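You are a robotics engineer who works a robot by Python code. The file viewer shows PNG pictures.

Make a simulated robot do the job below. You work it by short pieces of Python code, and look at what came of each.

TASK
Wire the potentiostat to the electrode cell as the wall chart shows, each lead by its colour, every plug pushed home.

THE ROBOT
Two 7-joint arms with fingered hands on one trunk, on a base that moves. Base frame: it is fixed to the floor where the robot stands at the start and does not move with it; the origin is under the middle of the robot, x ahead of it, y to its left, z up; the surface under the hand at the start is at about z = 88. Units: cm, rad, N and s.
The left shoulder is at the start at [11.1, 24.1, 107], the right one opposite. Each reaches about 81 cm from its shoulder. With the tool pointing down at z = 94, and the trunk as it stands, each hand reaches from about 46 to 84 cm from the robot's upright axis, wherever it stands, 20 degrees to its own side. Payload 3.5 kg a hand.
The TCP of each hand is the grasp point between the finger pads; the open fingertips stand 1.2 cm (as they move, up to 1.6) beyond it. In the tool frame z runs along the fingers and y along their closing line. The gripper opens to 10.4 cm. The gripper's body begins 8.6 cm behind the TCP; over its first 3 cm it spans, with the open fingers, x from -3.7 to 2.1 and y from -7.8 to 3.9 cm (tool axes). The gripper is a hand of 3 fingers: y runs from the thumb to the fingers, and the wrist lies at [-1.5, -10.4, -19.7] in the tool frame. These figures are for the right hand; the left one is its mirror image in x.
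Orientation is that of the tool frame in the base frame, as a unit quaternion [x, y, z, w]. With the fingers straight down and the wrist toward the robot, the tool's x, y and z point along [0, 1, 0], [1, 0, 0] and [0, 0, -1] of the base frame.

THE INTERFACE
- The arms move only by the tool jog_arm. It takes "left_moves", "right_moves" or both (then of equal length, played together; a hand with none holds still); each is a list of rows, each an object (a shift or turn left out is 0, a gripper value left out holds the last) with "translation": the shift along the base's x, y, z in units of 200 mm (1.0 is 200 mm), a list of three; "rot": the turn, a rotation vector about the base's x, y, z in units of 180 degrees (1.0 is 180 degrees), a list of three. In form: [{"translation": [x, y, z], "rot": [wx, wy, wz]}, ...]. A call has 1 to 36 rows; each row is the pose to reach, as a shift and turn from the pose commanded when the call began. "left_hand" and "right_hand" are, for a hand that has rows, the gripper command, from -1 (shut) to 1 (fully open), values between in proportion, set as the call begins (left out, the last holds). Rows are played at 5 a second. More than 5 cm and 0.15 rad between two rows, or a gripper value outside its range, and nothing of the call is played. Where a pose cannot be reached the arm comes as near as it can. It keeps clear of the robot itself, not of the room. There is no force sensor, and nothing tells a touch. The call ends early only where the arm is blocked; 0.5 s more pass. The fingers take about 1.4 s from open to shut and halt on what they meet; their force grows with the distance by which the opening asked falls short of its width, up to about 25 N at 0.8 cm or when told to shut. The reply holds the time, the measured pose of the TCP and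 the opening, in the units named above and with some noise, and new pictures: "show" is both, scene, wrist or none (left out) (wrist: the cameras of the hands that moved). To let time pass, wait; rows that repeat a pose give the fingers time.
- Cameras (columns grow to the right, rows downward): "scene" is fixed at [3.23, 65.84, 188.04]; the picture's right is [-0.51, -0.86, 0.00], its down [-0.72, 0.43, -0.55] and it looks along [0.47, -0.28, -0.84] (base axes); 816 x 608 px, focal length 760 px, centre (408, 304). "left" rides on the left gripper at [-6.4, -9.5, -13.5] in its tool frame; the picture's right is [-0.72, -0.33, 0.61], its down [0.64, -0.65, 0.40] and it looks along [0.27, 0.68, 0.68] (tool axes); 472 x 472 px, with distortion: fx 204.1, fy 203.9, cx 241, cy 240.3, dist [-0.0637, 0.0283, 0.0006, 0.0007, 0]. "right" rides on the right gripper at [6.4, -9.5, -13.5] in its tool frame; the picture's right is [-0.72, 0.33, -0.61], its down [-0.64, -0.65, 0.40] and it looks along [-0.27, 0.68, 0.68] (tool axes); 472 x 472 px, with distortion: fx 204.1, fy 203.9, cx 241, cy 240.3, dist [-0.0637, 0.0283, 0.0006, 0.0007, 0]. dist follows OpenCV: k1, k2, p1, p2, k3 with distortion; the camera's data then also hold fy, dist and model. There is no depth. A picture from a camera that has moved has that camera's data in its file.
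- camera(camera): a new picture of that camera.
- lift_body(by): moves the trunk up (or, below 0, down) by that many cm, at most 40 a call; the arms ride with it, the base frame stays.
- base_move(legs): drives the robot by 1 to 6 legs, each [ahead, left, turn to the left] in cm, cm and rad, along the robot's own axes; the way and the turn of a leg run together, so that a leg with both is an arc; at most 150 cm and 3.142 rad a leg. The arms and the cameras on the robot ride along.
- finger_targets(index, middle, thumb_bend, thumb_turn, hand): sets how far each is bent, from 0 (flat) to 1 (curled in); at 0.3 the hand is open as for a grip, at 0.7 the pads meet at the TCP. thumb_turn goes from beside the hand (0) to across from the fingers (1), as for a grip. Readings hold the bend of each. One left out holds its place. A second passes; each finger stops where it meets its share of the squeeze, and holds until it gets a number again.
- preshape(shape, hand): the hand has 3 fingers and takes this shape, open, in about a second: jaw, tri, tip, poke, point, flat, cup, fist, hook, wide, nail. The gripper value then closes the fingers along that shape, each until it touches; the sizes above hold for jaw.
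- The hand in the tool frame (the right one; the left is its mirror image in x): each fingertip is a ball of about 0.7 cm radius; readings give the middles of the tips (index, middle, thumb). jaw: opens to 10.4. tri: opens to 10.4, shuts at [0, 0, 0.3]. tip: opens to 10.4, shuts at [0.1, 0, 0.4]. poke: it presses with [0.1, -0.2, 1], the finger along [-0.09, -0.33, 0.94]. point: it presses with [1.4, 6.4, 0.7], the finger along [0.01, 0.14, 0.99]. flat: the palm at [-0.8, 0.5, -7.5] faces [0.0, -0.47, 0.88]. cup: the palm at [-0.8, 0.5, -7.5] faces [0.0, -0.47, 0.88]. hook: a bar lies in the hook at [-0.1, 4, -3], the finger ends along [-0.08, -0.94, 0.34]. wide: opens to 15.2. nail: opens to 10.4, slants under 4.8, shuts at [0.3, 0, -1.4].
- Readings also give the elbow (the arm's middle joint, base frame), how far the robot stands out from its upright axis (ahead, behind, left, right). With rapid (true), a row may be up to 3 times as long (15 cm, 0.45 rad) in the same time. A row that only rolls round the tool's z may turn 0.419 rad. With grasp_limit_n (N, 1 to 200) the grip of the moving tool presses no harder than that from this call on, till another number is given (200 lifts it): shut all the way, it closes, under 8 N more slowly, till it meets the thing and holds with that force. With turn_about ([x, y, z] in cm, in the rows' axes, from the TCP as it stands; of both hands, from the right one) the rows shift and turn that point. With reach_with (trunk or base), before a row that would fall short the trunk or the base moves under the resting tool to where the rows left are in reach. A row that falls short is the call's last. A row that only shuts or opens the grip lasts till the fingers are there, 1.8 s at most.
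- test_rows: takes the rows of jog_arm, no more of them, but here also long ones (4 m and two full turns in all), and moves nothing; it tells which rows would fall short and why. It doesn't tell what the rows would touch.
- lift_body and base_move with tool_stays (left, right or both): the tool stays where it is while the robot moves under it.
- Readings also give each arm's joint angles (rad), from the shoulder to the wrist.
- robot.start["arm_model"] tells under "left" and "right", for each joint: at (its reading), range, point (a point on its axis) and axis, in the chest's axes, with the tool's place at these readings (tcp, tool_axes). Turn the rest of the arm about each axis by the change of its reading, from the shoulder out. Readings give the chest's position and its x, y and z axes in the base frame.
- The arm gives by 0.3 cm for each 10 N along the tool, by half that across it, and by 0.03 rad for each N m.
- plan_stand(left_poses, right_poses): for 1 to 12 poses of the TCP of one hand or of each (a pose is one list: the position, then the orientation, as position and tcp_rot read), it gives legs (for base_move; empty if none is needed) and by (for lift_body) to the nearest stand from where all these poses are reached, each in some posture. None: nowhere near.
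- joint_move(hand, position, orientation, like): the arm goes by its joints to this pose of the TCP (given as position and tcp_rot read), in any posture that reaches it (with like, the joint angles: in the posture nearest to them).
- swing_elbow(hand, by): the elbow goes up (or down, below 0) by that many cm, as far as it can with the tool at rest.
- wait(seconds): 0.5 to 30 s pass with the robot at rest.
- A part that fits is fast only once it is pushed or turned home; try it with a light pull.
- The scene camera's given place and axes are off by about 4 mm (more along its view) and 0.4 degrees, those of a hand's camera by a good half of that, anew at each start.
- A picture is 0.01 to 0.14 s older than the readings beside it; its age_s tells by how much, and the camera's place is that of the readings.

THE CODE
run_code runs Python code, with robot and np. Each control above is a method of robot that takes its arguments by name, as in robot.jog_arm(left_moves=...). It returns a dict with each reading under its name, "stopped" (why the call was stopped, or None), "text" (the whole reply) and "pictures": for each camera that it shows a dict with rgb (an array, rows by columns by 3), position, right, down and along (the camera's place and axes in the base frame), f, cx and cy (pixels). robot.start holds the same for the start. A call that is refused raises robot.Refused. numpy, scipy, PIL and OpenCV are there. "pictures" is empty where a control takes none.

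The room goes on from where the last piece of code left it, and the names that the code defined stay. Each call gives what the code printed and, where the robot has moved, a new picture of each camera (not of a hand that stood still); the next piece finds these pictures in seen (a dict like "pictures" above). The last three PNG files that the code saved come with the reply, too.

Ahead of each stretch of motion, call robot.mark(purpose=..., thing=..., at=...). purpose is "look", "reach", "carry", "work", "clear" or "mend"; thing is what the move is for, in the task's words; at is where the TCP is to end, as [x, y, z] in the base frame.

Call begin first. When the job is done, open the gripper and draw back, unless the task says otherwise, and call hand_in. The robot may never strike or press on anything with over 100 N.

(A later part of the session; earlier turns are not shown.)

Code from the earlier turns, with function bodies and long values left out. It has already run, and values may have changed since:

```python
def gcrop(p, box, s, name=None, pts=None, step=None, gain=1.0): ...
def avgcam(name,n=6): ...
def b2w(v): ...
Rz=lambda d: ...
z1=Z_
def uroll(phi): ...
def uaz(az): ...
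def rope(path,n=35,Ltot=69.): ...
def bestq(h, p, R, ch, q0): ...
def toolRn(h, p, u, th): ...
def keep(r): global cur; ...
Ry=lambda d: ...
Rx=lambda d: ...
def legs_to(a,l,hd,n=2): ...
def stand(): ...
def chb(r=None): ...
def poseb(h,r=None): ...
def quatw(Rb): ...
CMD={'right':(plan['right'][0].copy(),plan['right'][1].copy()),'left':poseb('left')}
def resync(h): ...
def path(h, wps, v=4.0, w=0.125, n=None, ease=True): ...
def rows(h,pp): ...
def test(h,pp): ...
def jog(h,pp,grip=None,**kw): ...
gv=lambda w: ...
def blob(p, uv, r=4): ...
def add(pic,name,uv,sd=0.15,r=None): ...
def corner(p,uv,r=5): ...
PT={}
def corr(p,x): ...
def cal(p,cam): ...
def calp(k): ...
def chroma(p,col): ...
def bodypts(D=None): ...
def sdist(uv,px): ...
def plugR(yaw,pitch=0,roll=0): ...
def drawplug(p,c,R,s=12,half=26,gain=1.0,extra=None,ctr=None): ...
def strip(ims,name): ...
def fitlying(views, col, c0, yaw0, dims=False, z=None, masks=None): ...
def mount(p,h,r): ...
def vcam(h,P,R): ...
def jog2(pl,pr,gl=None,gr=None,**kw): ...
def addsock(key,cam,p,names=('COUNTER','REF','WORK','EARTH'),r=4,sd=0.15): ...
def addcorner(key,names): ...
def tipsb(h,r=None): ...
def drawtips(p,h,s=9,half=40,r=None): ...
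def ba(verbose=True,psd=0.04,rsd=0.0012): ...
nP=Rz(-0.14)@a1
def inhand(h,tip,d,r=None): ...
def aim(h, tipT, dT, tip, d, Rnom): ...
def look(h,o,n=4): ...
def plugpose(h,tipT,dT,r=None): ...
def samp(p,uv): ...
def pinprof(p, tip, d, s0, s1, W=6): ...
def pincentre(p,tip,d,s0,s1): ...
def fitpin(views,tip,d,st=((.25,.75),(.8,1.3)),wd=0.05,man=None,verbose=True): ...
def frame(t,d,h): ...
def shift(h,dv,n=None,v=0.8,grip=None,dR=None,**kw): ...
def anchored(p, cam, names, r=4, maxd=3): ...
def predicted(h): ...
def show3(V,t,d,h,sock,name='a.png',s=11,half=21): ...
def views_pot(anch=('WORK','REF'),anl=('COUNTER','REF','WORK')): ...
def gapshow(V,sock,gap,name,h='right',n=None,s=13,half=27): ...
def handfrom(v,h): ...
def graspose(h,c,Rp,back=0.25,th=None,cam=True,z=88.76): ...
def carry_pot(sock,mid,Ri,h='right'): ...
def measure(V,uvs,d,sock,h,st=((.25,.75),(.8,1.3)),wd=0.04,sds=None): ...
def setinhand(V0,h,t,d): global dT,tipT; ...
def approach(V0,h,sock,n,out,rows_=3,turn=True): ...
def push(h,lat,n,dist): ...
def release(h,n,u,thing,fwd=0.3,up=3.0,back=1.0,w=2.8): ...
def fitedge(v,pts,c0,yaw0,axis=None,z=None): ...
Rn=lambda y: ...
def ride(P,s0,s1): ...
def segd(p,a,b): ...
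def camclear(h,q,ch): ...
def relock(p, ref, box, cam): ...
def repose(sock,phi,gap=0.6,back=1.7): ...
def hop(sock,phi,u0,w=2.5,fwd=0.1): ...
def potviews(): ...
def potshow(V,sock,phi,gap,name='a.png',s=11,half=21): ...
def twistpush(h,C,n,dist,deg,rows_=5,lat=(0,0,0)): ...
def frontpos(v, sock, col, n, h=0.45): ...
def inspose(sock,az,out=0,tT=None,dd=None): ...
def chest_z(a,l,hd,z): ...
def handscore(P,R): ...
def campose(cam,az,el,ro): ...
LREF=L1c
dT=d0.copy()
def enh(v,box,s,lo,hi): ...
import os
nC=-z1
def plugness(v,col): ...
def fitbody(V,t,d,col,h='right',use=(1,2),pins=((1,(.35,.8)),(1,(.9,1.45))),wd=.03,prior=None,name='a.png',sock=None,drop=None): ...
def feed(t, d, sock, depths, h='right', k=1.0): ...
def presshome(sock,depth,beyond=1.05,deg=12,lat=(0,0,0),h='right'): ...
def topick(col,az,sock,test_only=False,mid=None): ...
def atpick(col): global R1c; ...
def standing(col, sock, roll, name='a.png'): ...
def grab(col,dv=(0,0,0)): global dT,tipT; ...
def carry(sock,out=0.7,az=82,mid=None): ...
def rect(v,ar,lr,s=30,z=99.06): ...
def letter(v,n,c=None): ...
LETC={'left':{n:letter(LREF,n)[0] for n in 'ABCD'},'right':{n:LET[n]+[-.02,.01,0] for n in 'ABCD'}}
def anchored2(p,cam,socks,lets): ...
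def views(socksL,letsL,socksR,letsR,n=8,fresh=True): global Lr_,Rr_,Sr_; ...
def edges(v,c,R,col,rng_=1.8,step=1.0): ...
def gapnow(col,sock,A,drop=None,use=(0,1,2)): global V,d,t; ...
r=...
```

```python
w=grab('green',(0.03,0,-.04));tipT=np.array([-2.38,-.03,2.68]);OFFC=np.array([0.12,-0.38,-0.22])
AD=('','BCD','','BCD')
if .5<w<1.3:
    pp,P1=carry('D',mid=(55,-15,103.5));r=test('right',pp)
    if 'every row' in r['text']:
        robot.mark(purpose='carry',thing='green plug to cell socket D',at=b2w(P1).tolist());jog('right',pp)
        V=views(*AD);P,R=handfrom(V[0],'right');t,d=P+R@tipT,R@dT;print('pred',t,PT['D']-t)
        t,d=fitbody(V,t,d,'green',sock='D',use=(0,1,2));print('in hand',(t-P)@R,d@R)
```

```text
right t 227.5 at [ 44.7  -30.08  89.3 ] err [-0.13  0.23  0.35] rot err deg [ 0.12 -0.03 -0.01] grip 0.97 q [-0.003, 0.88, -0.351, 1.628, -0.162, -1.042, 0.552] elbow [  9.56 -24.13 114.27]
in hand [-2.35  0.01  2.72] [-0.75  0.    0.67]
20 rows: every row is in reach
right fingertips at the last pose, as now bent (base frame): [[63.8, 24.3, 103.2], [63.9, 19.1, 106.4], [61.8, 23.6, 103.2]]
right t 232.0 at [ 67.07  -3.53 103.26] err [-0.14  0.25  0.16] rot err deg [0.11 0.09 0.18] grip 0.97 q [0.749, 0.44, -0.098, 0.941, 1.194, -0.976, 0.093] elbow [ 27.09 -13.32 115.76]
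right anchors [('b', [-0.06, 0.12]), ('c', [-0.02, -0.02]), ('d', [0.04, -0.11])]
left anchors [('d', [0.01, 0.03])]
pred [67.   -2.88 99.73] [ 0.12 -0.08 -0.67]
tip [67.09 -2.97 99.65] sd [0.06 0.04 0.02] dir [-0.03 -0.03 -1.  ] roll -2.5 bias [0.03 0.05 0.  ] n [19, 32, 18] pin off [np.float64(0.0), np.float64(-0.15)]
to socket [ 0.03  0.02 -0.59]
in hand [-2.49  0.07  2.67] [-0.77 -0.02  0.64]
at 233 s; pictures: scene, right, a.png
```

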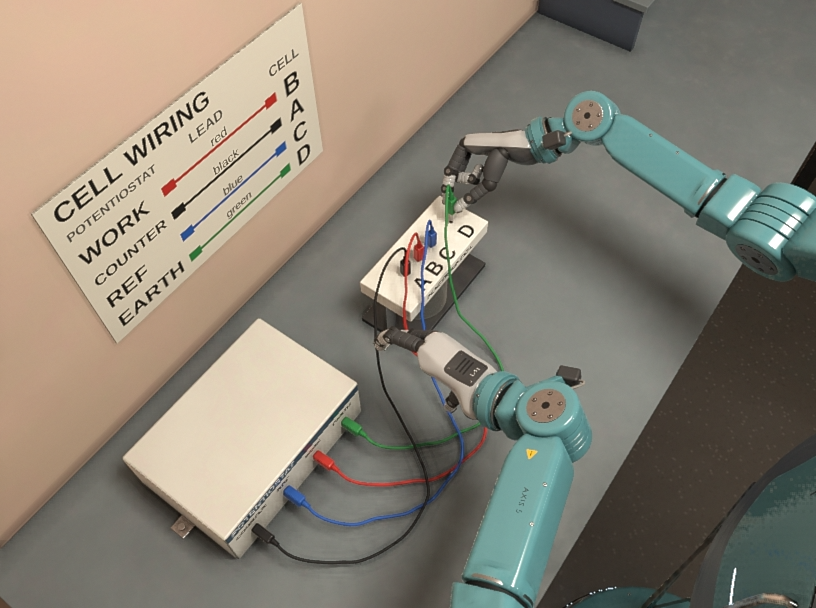

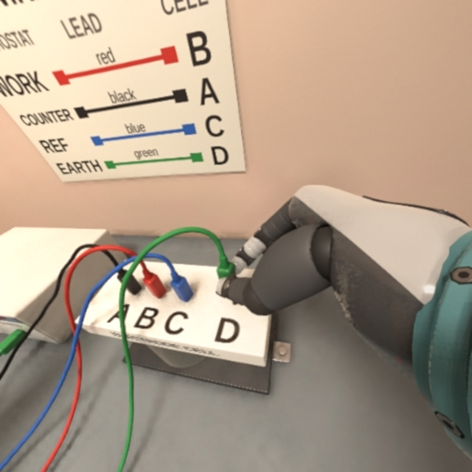

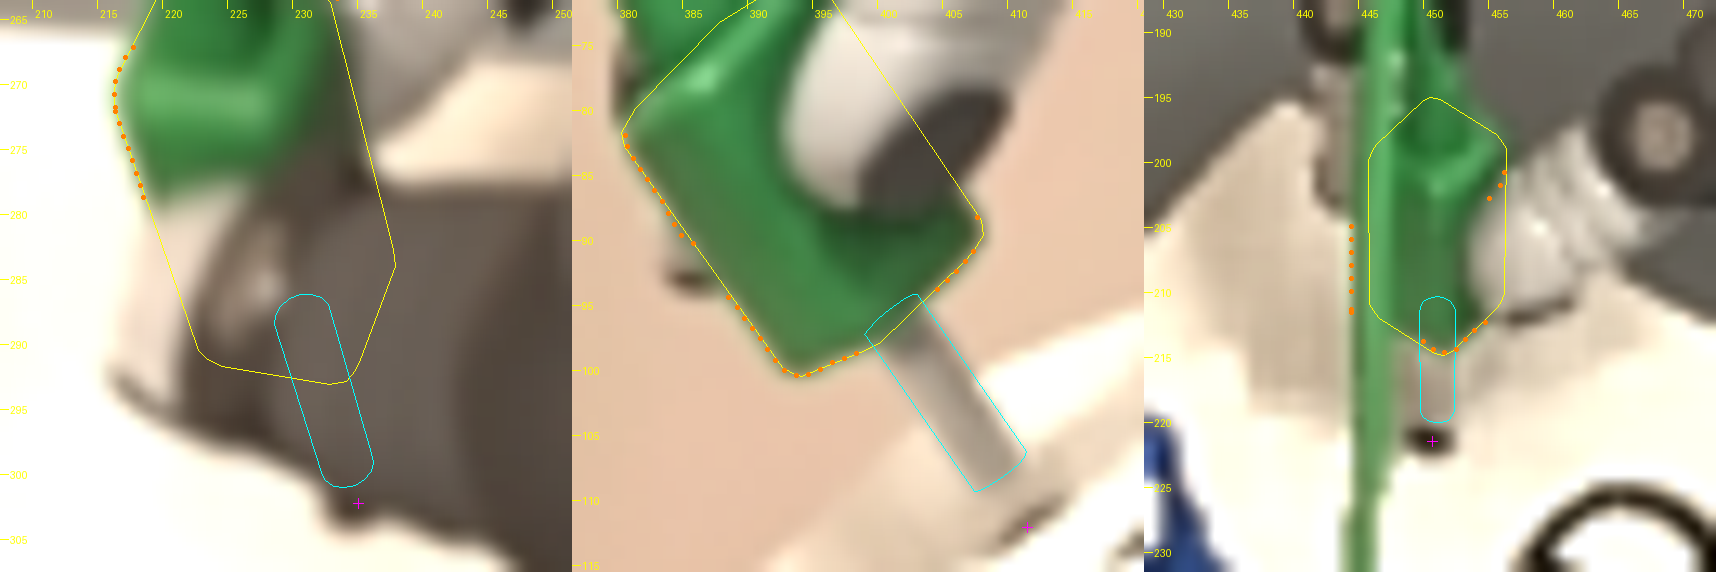

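```python
V=views('D','D','','BCD',fresh=False);P,R=handfrom(V[0],'right');t,d=P+R@tipT,R@dT
dD={2:lambda E:E[:,0]<448.8}
t,d=fitbody(V,t,d,'green',sock='D',use=(0,1,2),drop=dD,pins=((1,(.5,.9)),(1,(1.0,1.4))));print('in hand',(t-P)@R,d@R)
```

```text
right anchors [('b', [-0.06, 0.12]), ('c', [-0.02, -0.02]), ('d', [0.04, -0.11])]
left anchors [('d', [-0.11, -0.01]), ('D', [0.18, 0.03])]
tip [67.07 -2.97 99.65] sd [0.06 0.05 0.02] dir [-0.03 -0.03 -1.  ] roll -2.5 bias [ 0.05  0.08 -0.07] n [19, 32, 10] pin off [np.float64(0.0), np.float64(-0.1)]
to socket [ 0.05  0.01 -0.59]
in hand [-2.5   0.06  2.67] [-0.77 -0.03  0.64]
at 233 s; pictures: a.png
```

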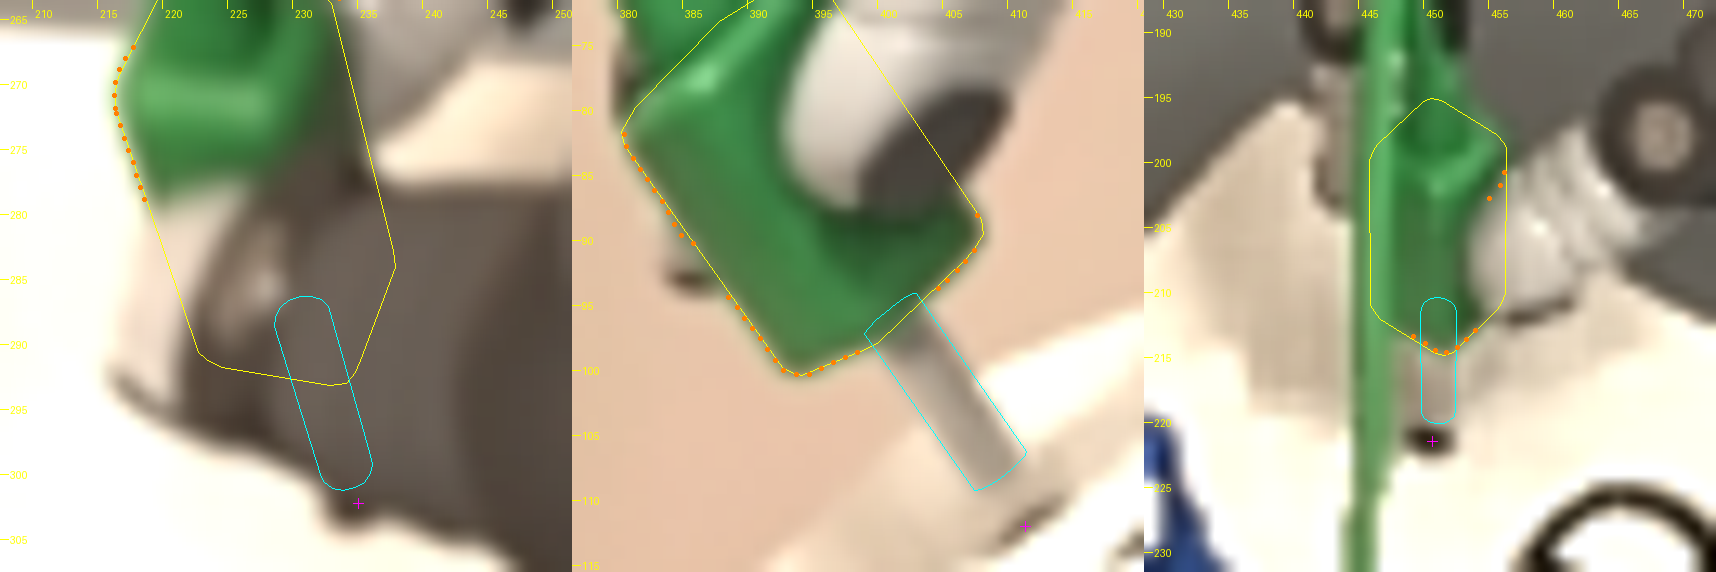

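```python
setinhand(V[0],'right',t,d);LETC['left']['D']=letter(V[1],'D')[0]
r=feed(t,d,'D',[-.4,-.17],k=.7)
AD=('','D','','BCD')
V=views(*AD);P,R=handfrom(V[0],'right');t,d=P+R@tipT,R@dT;print('pred',t,PT['D']-t)
t,d=fitbody(V,t,d,'green',sock='D',use=(0,1,2),drop=dD,pins=((1,(.5,.9)),(1,(1.0,1.4))))
```

```text
in hand [-2.5   0.06  2.67] [-0.77 -0.03  0.64]
right t 234.1 at [ 66.98  -3.48 102.74] err [-0.2   0.35  0.07] rot err deg [-0.12  0.2   0.15] grip 0.96 q [0.735, 0.433, -0.079, 0.923, 1.223, -0.958, 0.044] elbow [ 26.44 -12.85 115.36]
right anchors [('b', [-0.06, 0.11]), ('c', [-0.03, -0.11]), ('d', [0.1, -0.05])]
left anchors [('d', [0.01, 0.03])]
pred [67.11 -3.   99.15] [ 0.01  0.04 -0.09]
tip [67.07 -2.98 99.17] sd [0.06 0.05 0.02] dir [-0.03 -0.01 -1.  ] roll 1.0 bias [ 0.15  0.1  -0.04] n [19, 38, 8] pin off [np.float64(0.0), np.float64(-0.05)]
to socket [ 0.05  0.03 -0.11]
at 234 s; pictures: scene, right, a.png
```

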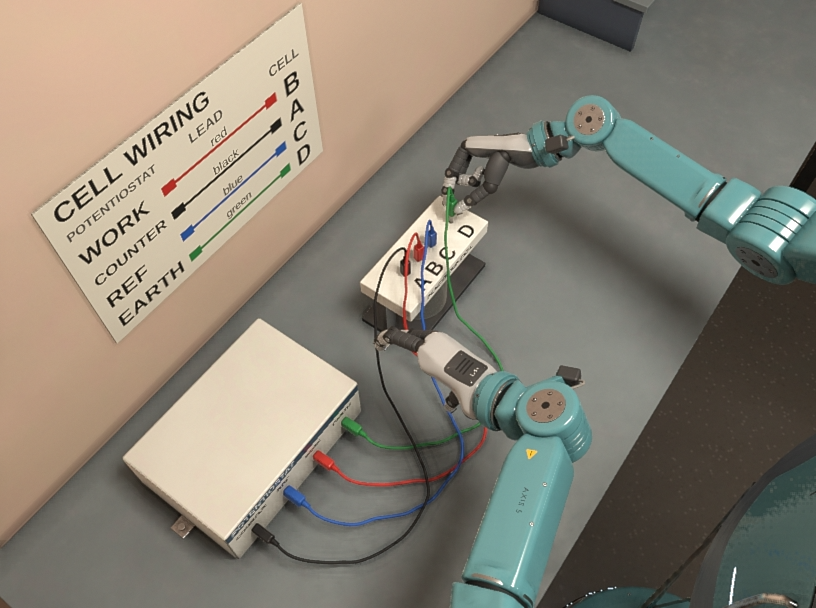

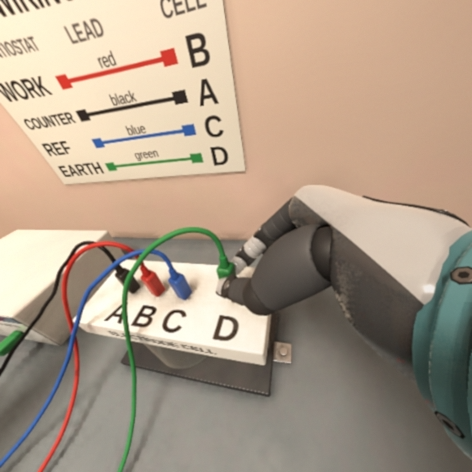

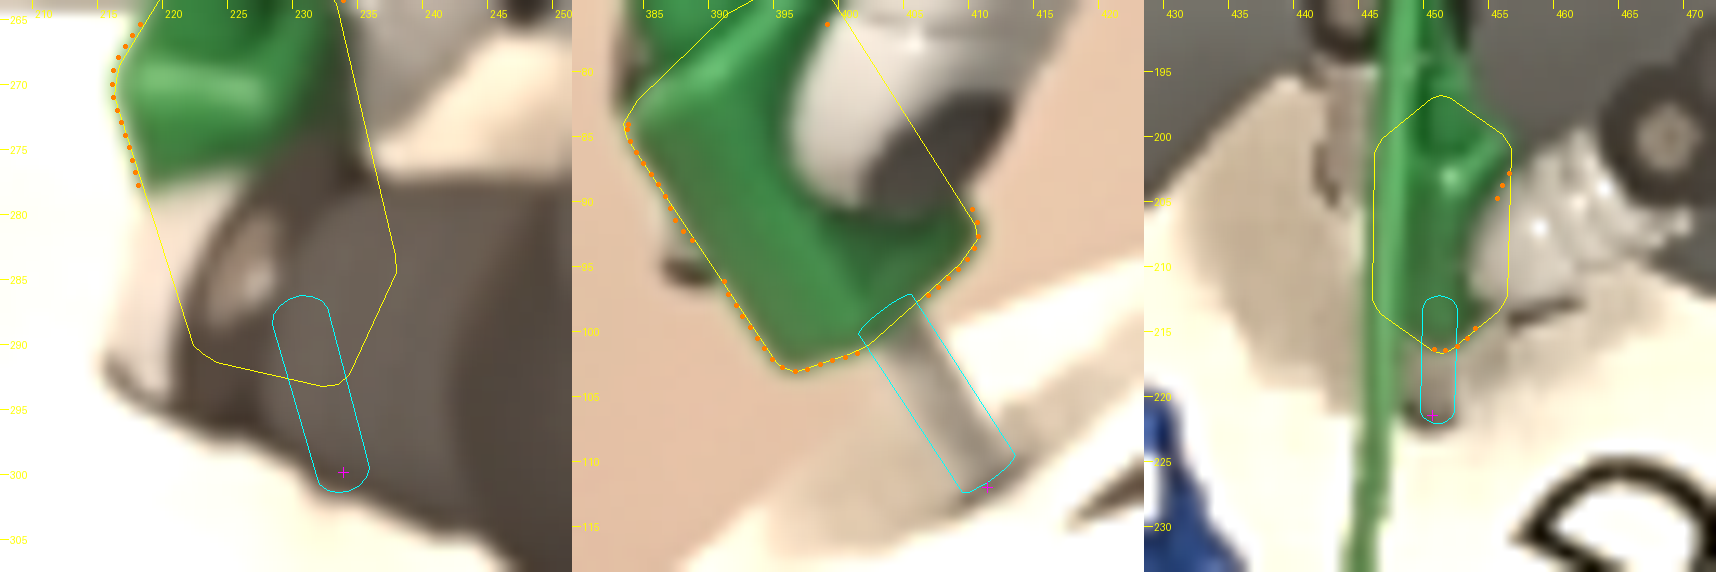

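```python
robot.mark(purpose='work',thing='green plug into cell socket D',at=b2w(CMD['right'][0]+1.9*nC).tolist())
r=feed(t,d,'D',[.05,.35,.75],k=.4)
g,ge=gapnow('green','D',AD,dD)
if g<1.42 and ge<1.42:
    r=presshome('D',1.78-ge+.04,beyond=1.15);gapnow('green','D',('','D','','BC'),use=(1,2))
```

```text
right t 234.9 at [ 66.99  -3.7  102.21] err [-0.2   0.1   0.41] rot err deg [0.17 0.07 0.13] grip 0.96 q [0.73, 0.422, -0.065, 0.895, 1.25, -0.941, -0.009] elbow [ 26.82 -12.61 114.9 ]
right anchors [('b', [2.49, -1.37]), ('c', [-0.3, 0.28]), ('d', [-0.02, -0.01])]
left anchors [('d', [0.01, 0.03])]
tip [67.13 -3.   98.52] sd [0.06 0.05 0.02] dir [-0.01  0.01 -1.  ] roll -0.5 bias [0.11 0.06 0.02] n [18, 37, 8] pin off []
to socket [-0.01  0.05  0.54]
gap by hand 1.19, by edges 1.24 arm err [-0.25  0.33  0.3 ]
right t 236.6 at [ 67.05  -3.71 100.65] err [-0.04  0.05  1.2 ] rot err deg [ 0.42 -0.7  -0.18] grip 0.92 q [0.576, 0.396, -0.058, 1.107, 1.028, -0.757, 0.314] elbow [ 23.73 -12.33 111.94]
time_s: 236.6
left_position: [41.43, 42.41, 102.75]
left_tcp_rot: [0.552, 0.796, 0.214, 0.13]
left_grip_width: 10.37
left_shape: jaw
left_bend: [0.3, 0.3, 0.3, 0.97]
left_fingertips: [[-0.55, 5.68, 0.34], [1.14, 5.93, 0.48], [-0.11, -5.9, 0.17]]
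left_joint angles: [0.998, 0.195, -1.492, 1.614, -0.175, -1.321, 1.45]
left_elbow: [5.1, 57.71, 117.19]
right_position: [62.87, 23.61, 100.65]
right_tcp_rot: [0.613, 0.664, 0.306, -0.3]
right_grip_width: 0.92
right_shape: tip
right_bend: [0.69, 1.0, 0.66, 1.0]
right_fingertips: [[0.02, 0.85, 0.35], [-0.78, -0.26, -5.86], [0.3, -1.19, 0.19]]
right_joint angles: [0.576, 0.396, -0.058, 1.107, 1.028, -0.757, 0.314]
right_elbow: [26.69, -1.73, 111.94]
right joints allow a turn about the tool's z of: [1.571, -0.698]
trunk travel left (down, up): [-43.8, 31.6]
robot x, y, heading: [-7.38, 20.84, 0.474]
stands out: [66.9, 24.0, 32.7, 45.8]
chest position: [-6.56, 21.38, 134.45]
chest axes: [[0.8897, 0.4547, -0.0412], [-0.4551, 0.8904, -0.0006], [0.0365, 0.0193, 0.9991]]
right anchors [('b', [2.71, -1.7]), ('c', [-0.44, 0.32])]
left anchors [('d', [-0.03, 0.02])]
tip [67.37 -3.14 97.05] sd [0.15 0.1  0.08] dir [-0.    0.01 -1.  ] roll -2.1 bias [ 0.    0.02 -0.02] n [7, 11] pin off []
to socket [-0.25  0.18  2.01]
gap by hand -0.27, by edges -0.23 arm err [-0.07  0.29  1.18]
at 237 s; pictures: scene, right, a.png
```

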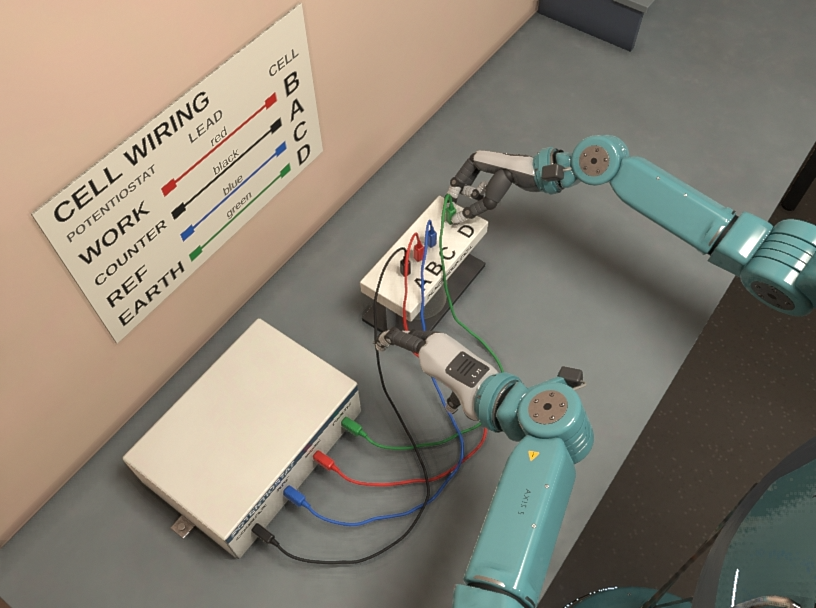

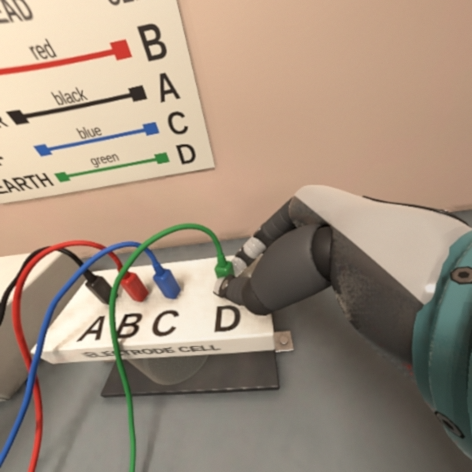

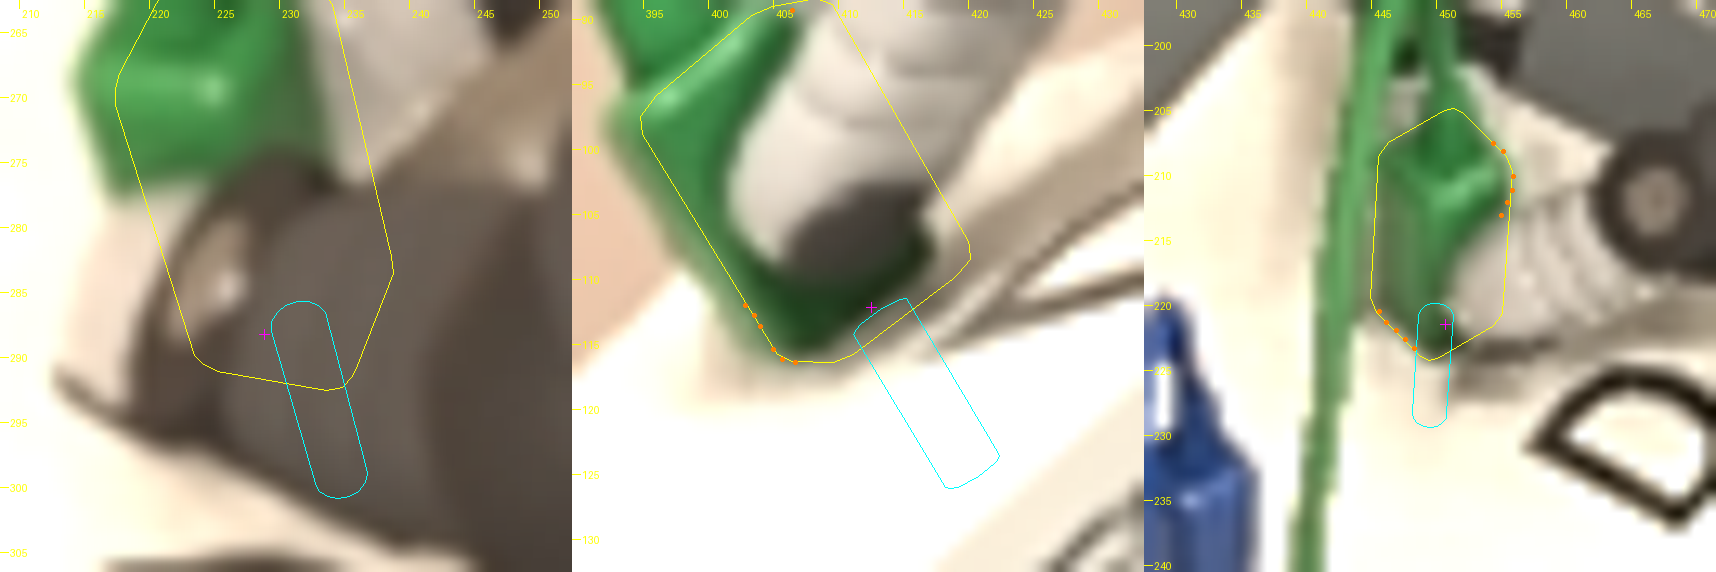

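```python
r=shift('right',-1.34*nC,n=3)
V=views('','D','','C',n=8)
# the left camera has stood still: lock it to its first anchored picture by the plate's front face
V[1]=relock(Lr_,LREF,(385,125,450,175),'left')
t,d=fitbody(V,PT['D']+1.78*nC,nC,'green',sock='D',pins=(),use=(1,2));print('gap',t[2]-PT['D'][2]+1.78)
```

```text
right t 237.5 at [ 66.97  -3.42 100.94] err [-0.12  0.34  0.15] rot err deg [0.01 0.14 0.01] grip 0.92 q [0.572, 0.401, -0.061, 1.136, 0.998, -0.78, 0.354] elbow [ 23.46 -12.64 111.9 ]
right anchors [('c', [0.02, 0.0])]
left anchors [('d', [-0.03, -0.03])]
shift [-0.42  0.42]
tip [67.21 -3.02 97.29] sd [0.14 0.09 0.04] dir [-0.   -0.01 -1.  ] roll 0.1 bias [-0.   -0.    0.04] n [22, 11] pin off []
to socket [-0.09  0.06  1.77]
gap 0.012080272926808133
at 238 s; pictures: scene, a.png
```

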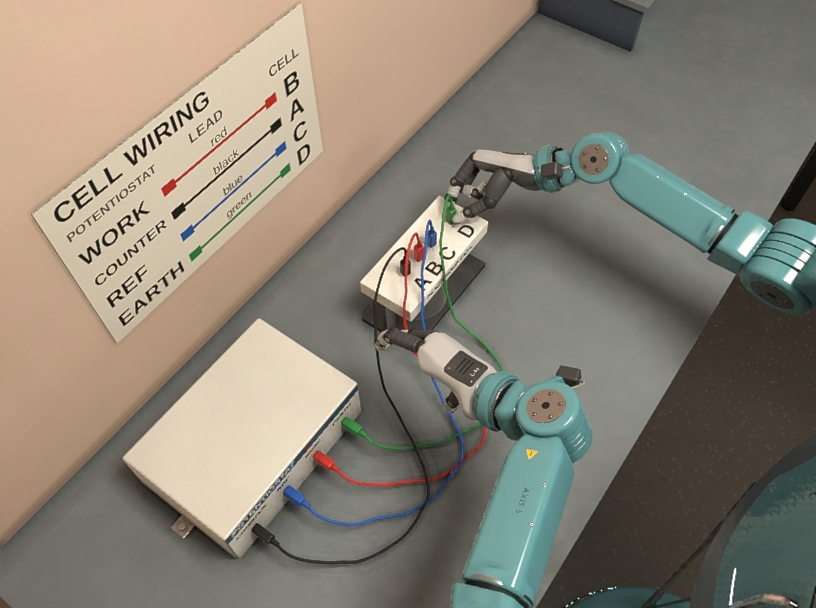

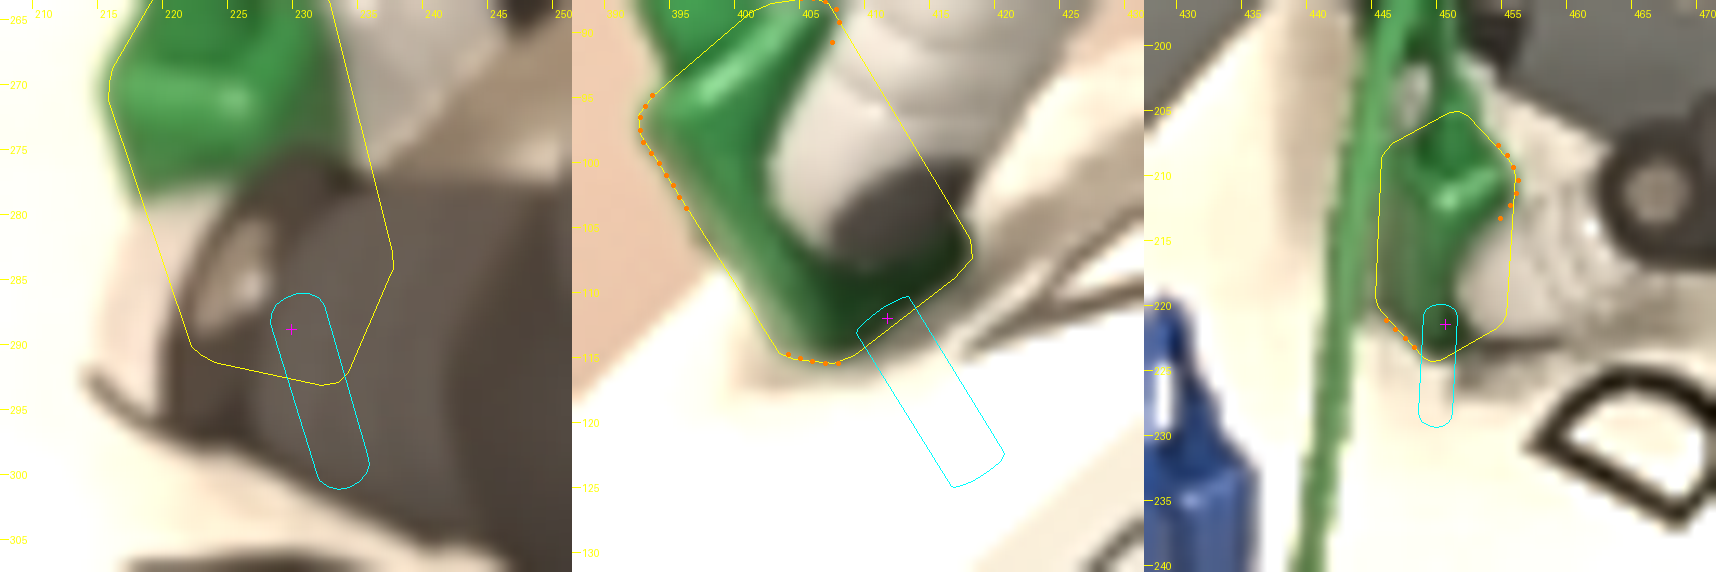

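```python
P0,R0_=CMD['right'];P0=P0+.15*nC;u=uaz(70);Pe=np.array([53,-20,112.])
robot.mark(purpose='clear',thing='green plug in cell socket D',at=b2w(Pe).tolist())
r=jog('right',[(P0,R0_),(P0,R0_),(P0+.25*u+.12*z1,R0_),(P0+1.4*u+.9*z1,R0_),(P0+3.2*u+2.6*z1,R0_)],grip=gv(2.8))
pp=path('right',[(Pe,Rx(-20)@R0_)]);r=test('right',pp)
if 'every row' in r['text']: r=jog('right',pp,grip=1)
Lr_=avgcam('left',8);Sr_=avgcam('scene',12);Rr_=avgcam('right',4)
V=[cal(Rr_,'right'),relock(Lr_,LREF,(385,125,450,175),'left'),cal(Sr_,'scene')]
for col,s in (('black','A'),('red','B'),('blue','C'),('green','D')): standing(col,s,-20,name='z.png')
print([(s,frontpos(V[2],s,c,nP)) for s,c in (('REF','blue'),('WORK','red'),('EARTH','green'),('COUNTER','black'))])
os.remove('z.png')
gcrop(Lr_,(280,50,470,230),5,'a.png');gcrop(Sr_,(230,380,400,570),5,'b.png')
```

```text
right t 239.0 at [ 66.29  -6.64 103.55] err [0.29 0.13 0.31] rot err deg [ 0.05  0.04 -0.03] grip 2.88 q [0.565, 0.473, -0.026, 1.197, 1.037, -0.853, 0.372] elbow [ 23.08 -14.76 112.5 ]
6 rows: every row is in reach
right fingertips at the last pose, as now bent (base frame): [[58.5, 3.6, 112.2], [55.8, -0.2, 115.9], [54.2, 3.2, 111.6]]
right t 240.9 at [ 52.95 -19.61 112.35] err [-0.05  0.39  0.35] rot err deg [-0.13  0.07 -0.06] grip 9.37 q [0.091, 0.892, 0.321, 1.813, 1.077, -1.089, 0.52] elbow [ 11.44 -25.58 116.34]
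shift [-0.53  0.43]
tip [67.21  8.62 97.31] sd [0.05 0.04 0.03] dir [ 0.01 -0.01 -1.  ] roll -0.5 bias [-0.   -0.05 -0.03] n [42, 37] pin off []
to socket [-0.04  0.    1.76]
A black gap 0.02
tip [67.18  5.43 97.3 ] sd [0.06 0.04 0.03] dir [ 0.01  0.01 -1.  ] roll -1.6 bias [ 0.   -0.   -0.02] n [52, 18] pin off []
to socket [-0.02  0.    1.76]
B red gap 0.02
tip [67.2   2.14 97.23] sd [0.06 0.04 0.03] dir [-0.01 -0.   -1.  ] roll 2.2 bias [-0.   -0.11  0.14] n [40, 32] pin off []
to socket [-0.05  0.1   1.83]
C blue gap -0.05
tip [67.16 -2.99 97.29] sd [0.05 0.04 0.02] dir [ 0. -0. -1.] roll -1.3 bias [-0.    0.07 -0.03] n [48, 27] pin off []
to socket [-0.04  0.03  1.77]
D green gap 0.01
[('REF', 0.107), ('WORK', 0.133), ('EARTH', 0.14), ('COUNTER', -0.167)]
at 243 s; pictures: scene, right, a.png, b.png
```

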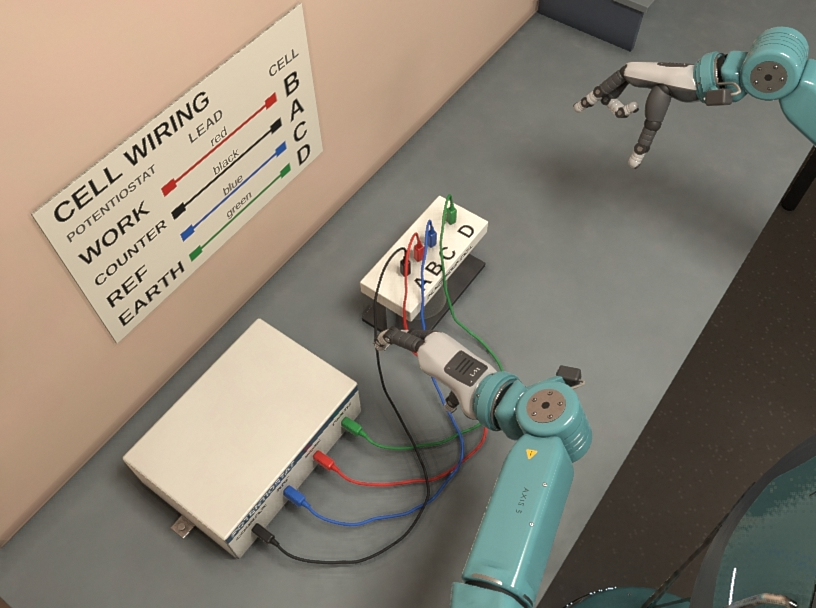

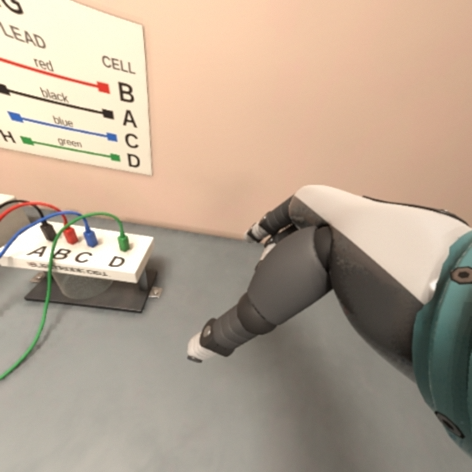

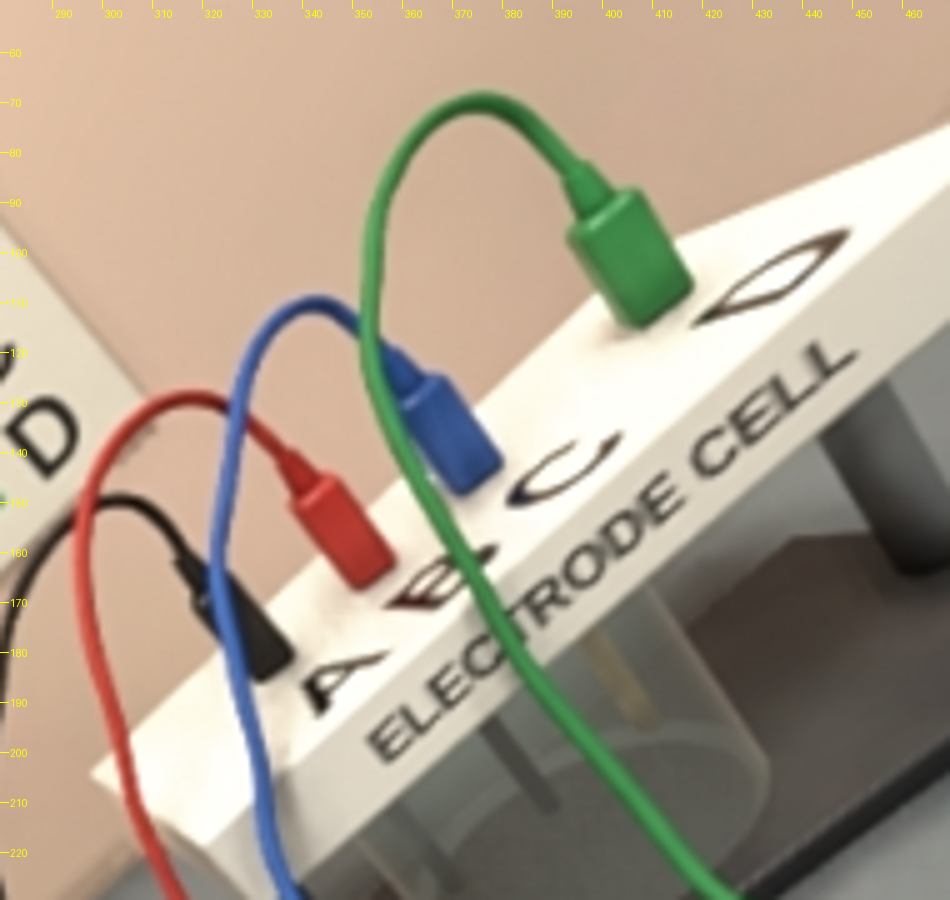

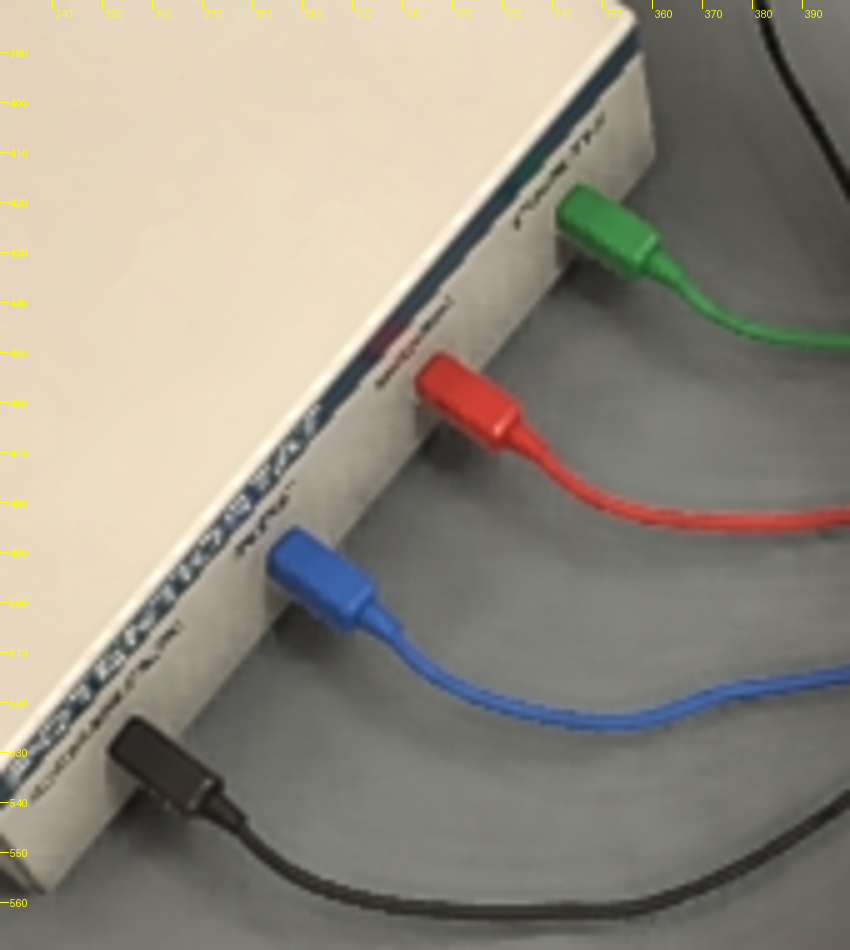

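```python
P0,R0_=CMD['left'];Pe=np.array([47,38,115.])
pp=path('left',[(P0+[-2,4,5],R0_,3),(Pe,Ry(12)@R0_)]);r=test('left',pp)
if 'every row' in r['text']:
    robot.mark(purpose='clear',thing='leads and electrode cell',at=b2w(Pe).tolist());r=jog('left',pp)
S9=avgcam('scene',10);S9c=cal(S9,'scene')
print([(s,frontpos(S9c,s,c,nP)) for s,c in (('REF','blue'),('WORK','red'),('EARTH','green'),('COUNTER','black'))])
for nm,b in (('A',(398,258,412,278)),('B',(412,243,425,263)),('C',(425,229,437,248)),('D',(445,206,457,225))):
    print(nm,'change',np.abs(S9['f32']-Sr_['f32'])[b[1]:b[3],b[0]:b[2]].mean().round(1))
gcrop(S9,(220,170,560,590),2.6,'a.png')
```

```text
7 rows: every row is in reach
left fingertips at the last pose, as now bent (base frame): [[33.2, 55.1, 116.5], [32.7, 56.7, 116.4], [22.5, 51.8, 113.2]]
left t 247.2 at [ 46.8   38.   115.06] err [-0.2   0.    0.06] rot err deg [ 0.03 -0.31 -0.19] grip 10.37 q [1.136, 0.757, -1.183, 2.318, 0.436, -1.564, 1.215] elbow [ 23.99  66.4  124.53]
[('REF', 0.107), ('WORK', 0.14), ('EARTH', -0.207), ('COUNTER', -0.167)]
A change 0.4
B change 0.7
C change 0.6
D change 0.6
at 248 s; pictures: scene, left, a.png
```

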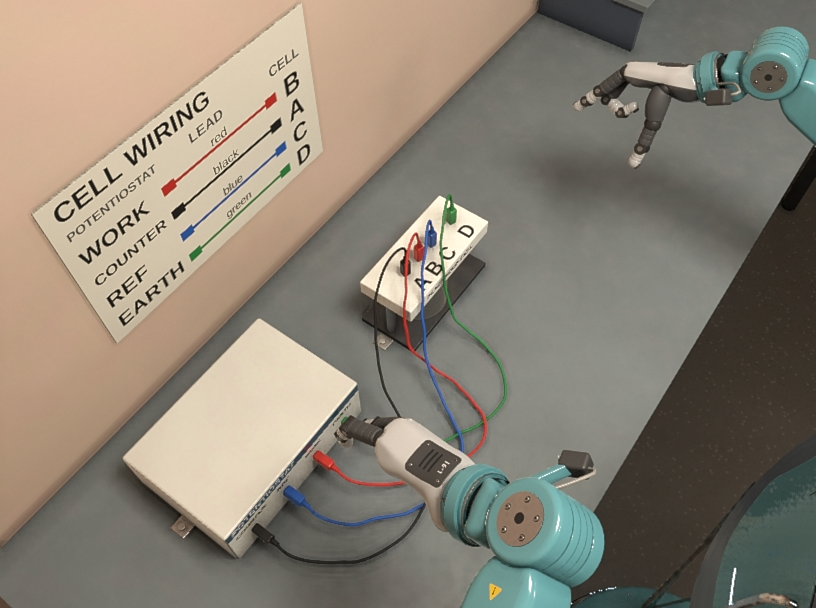

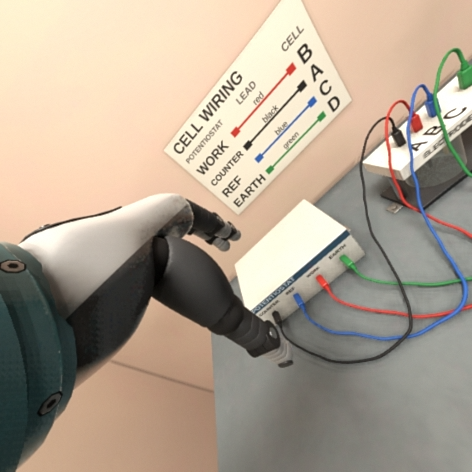

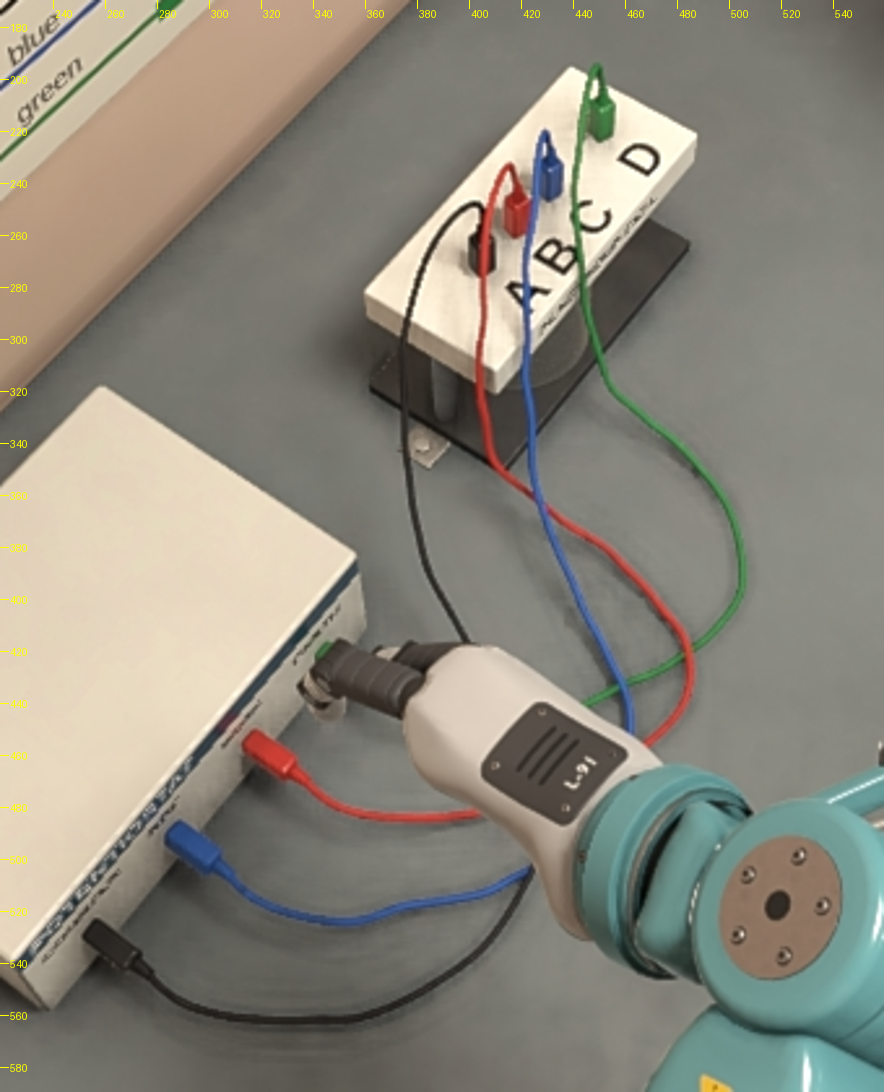

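Request:
hand_in()

```text
Handed in.
```

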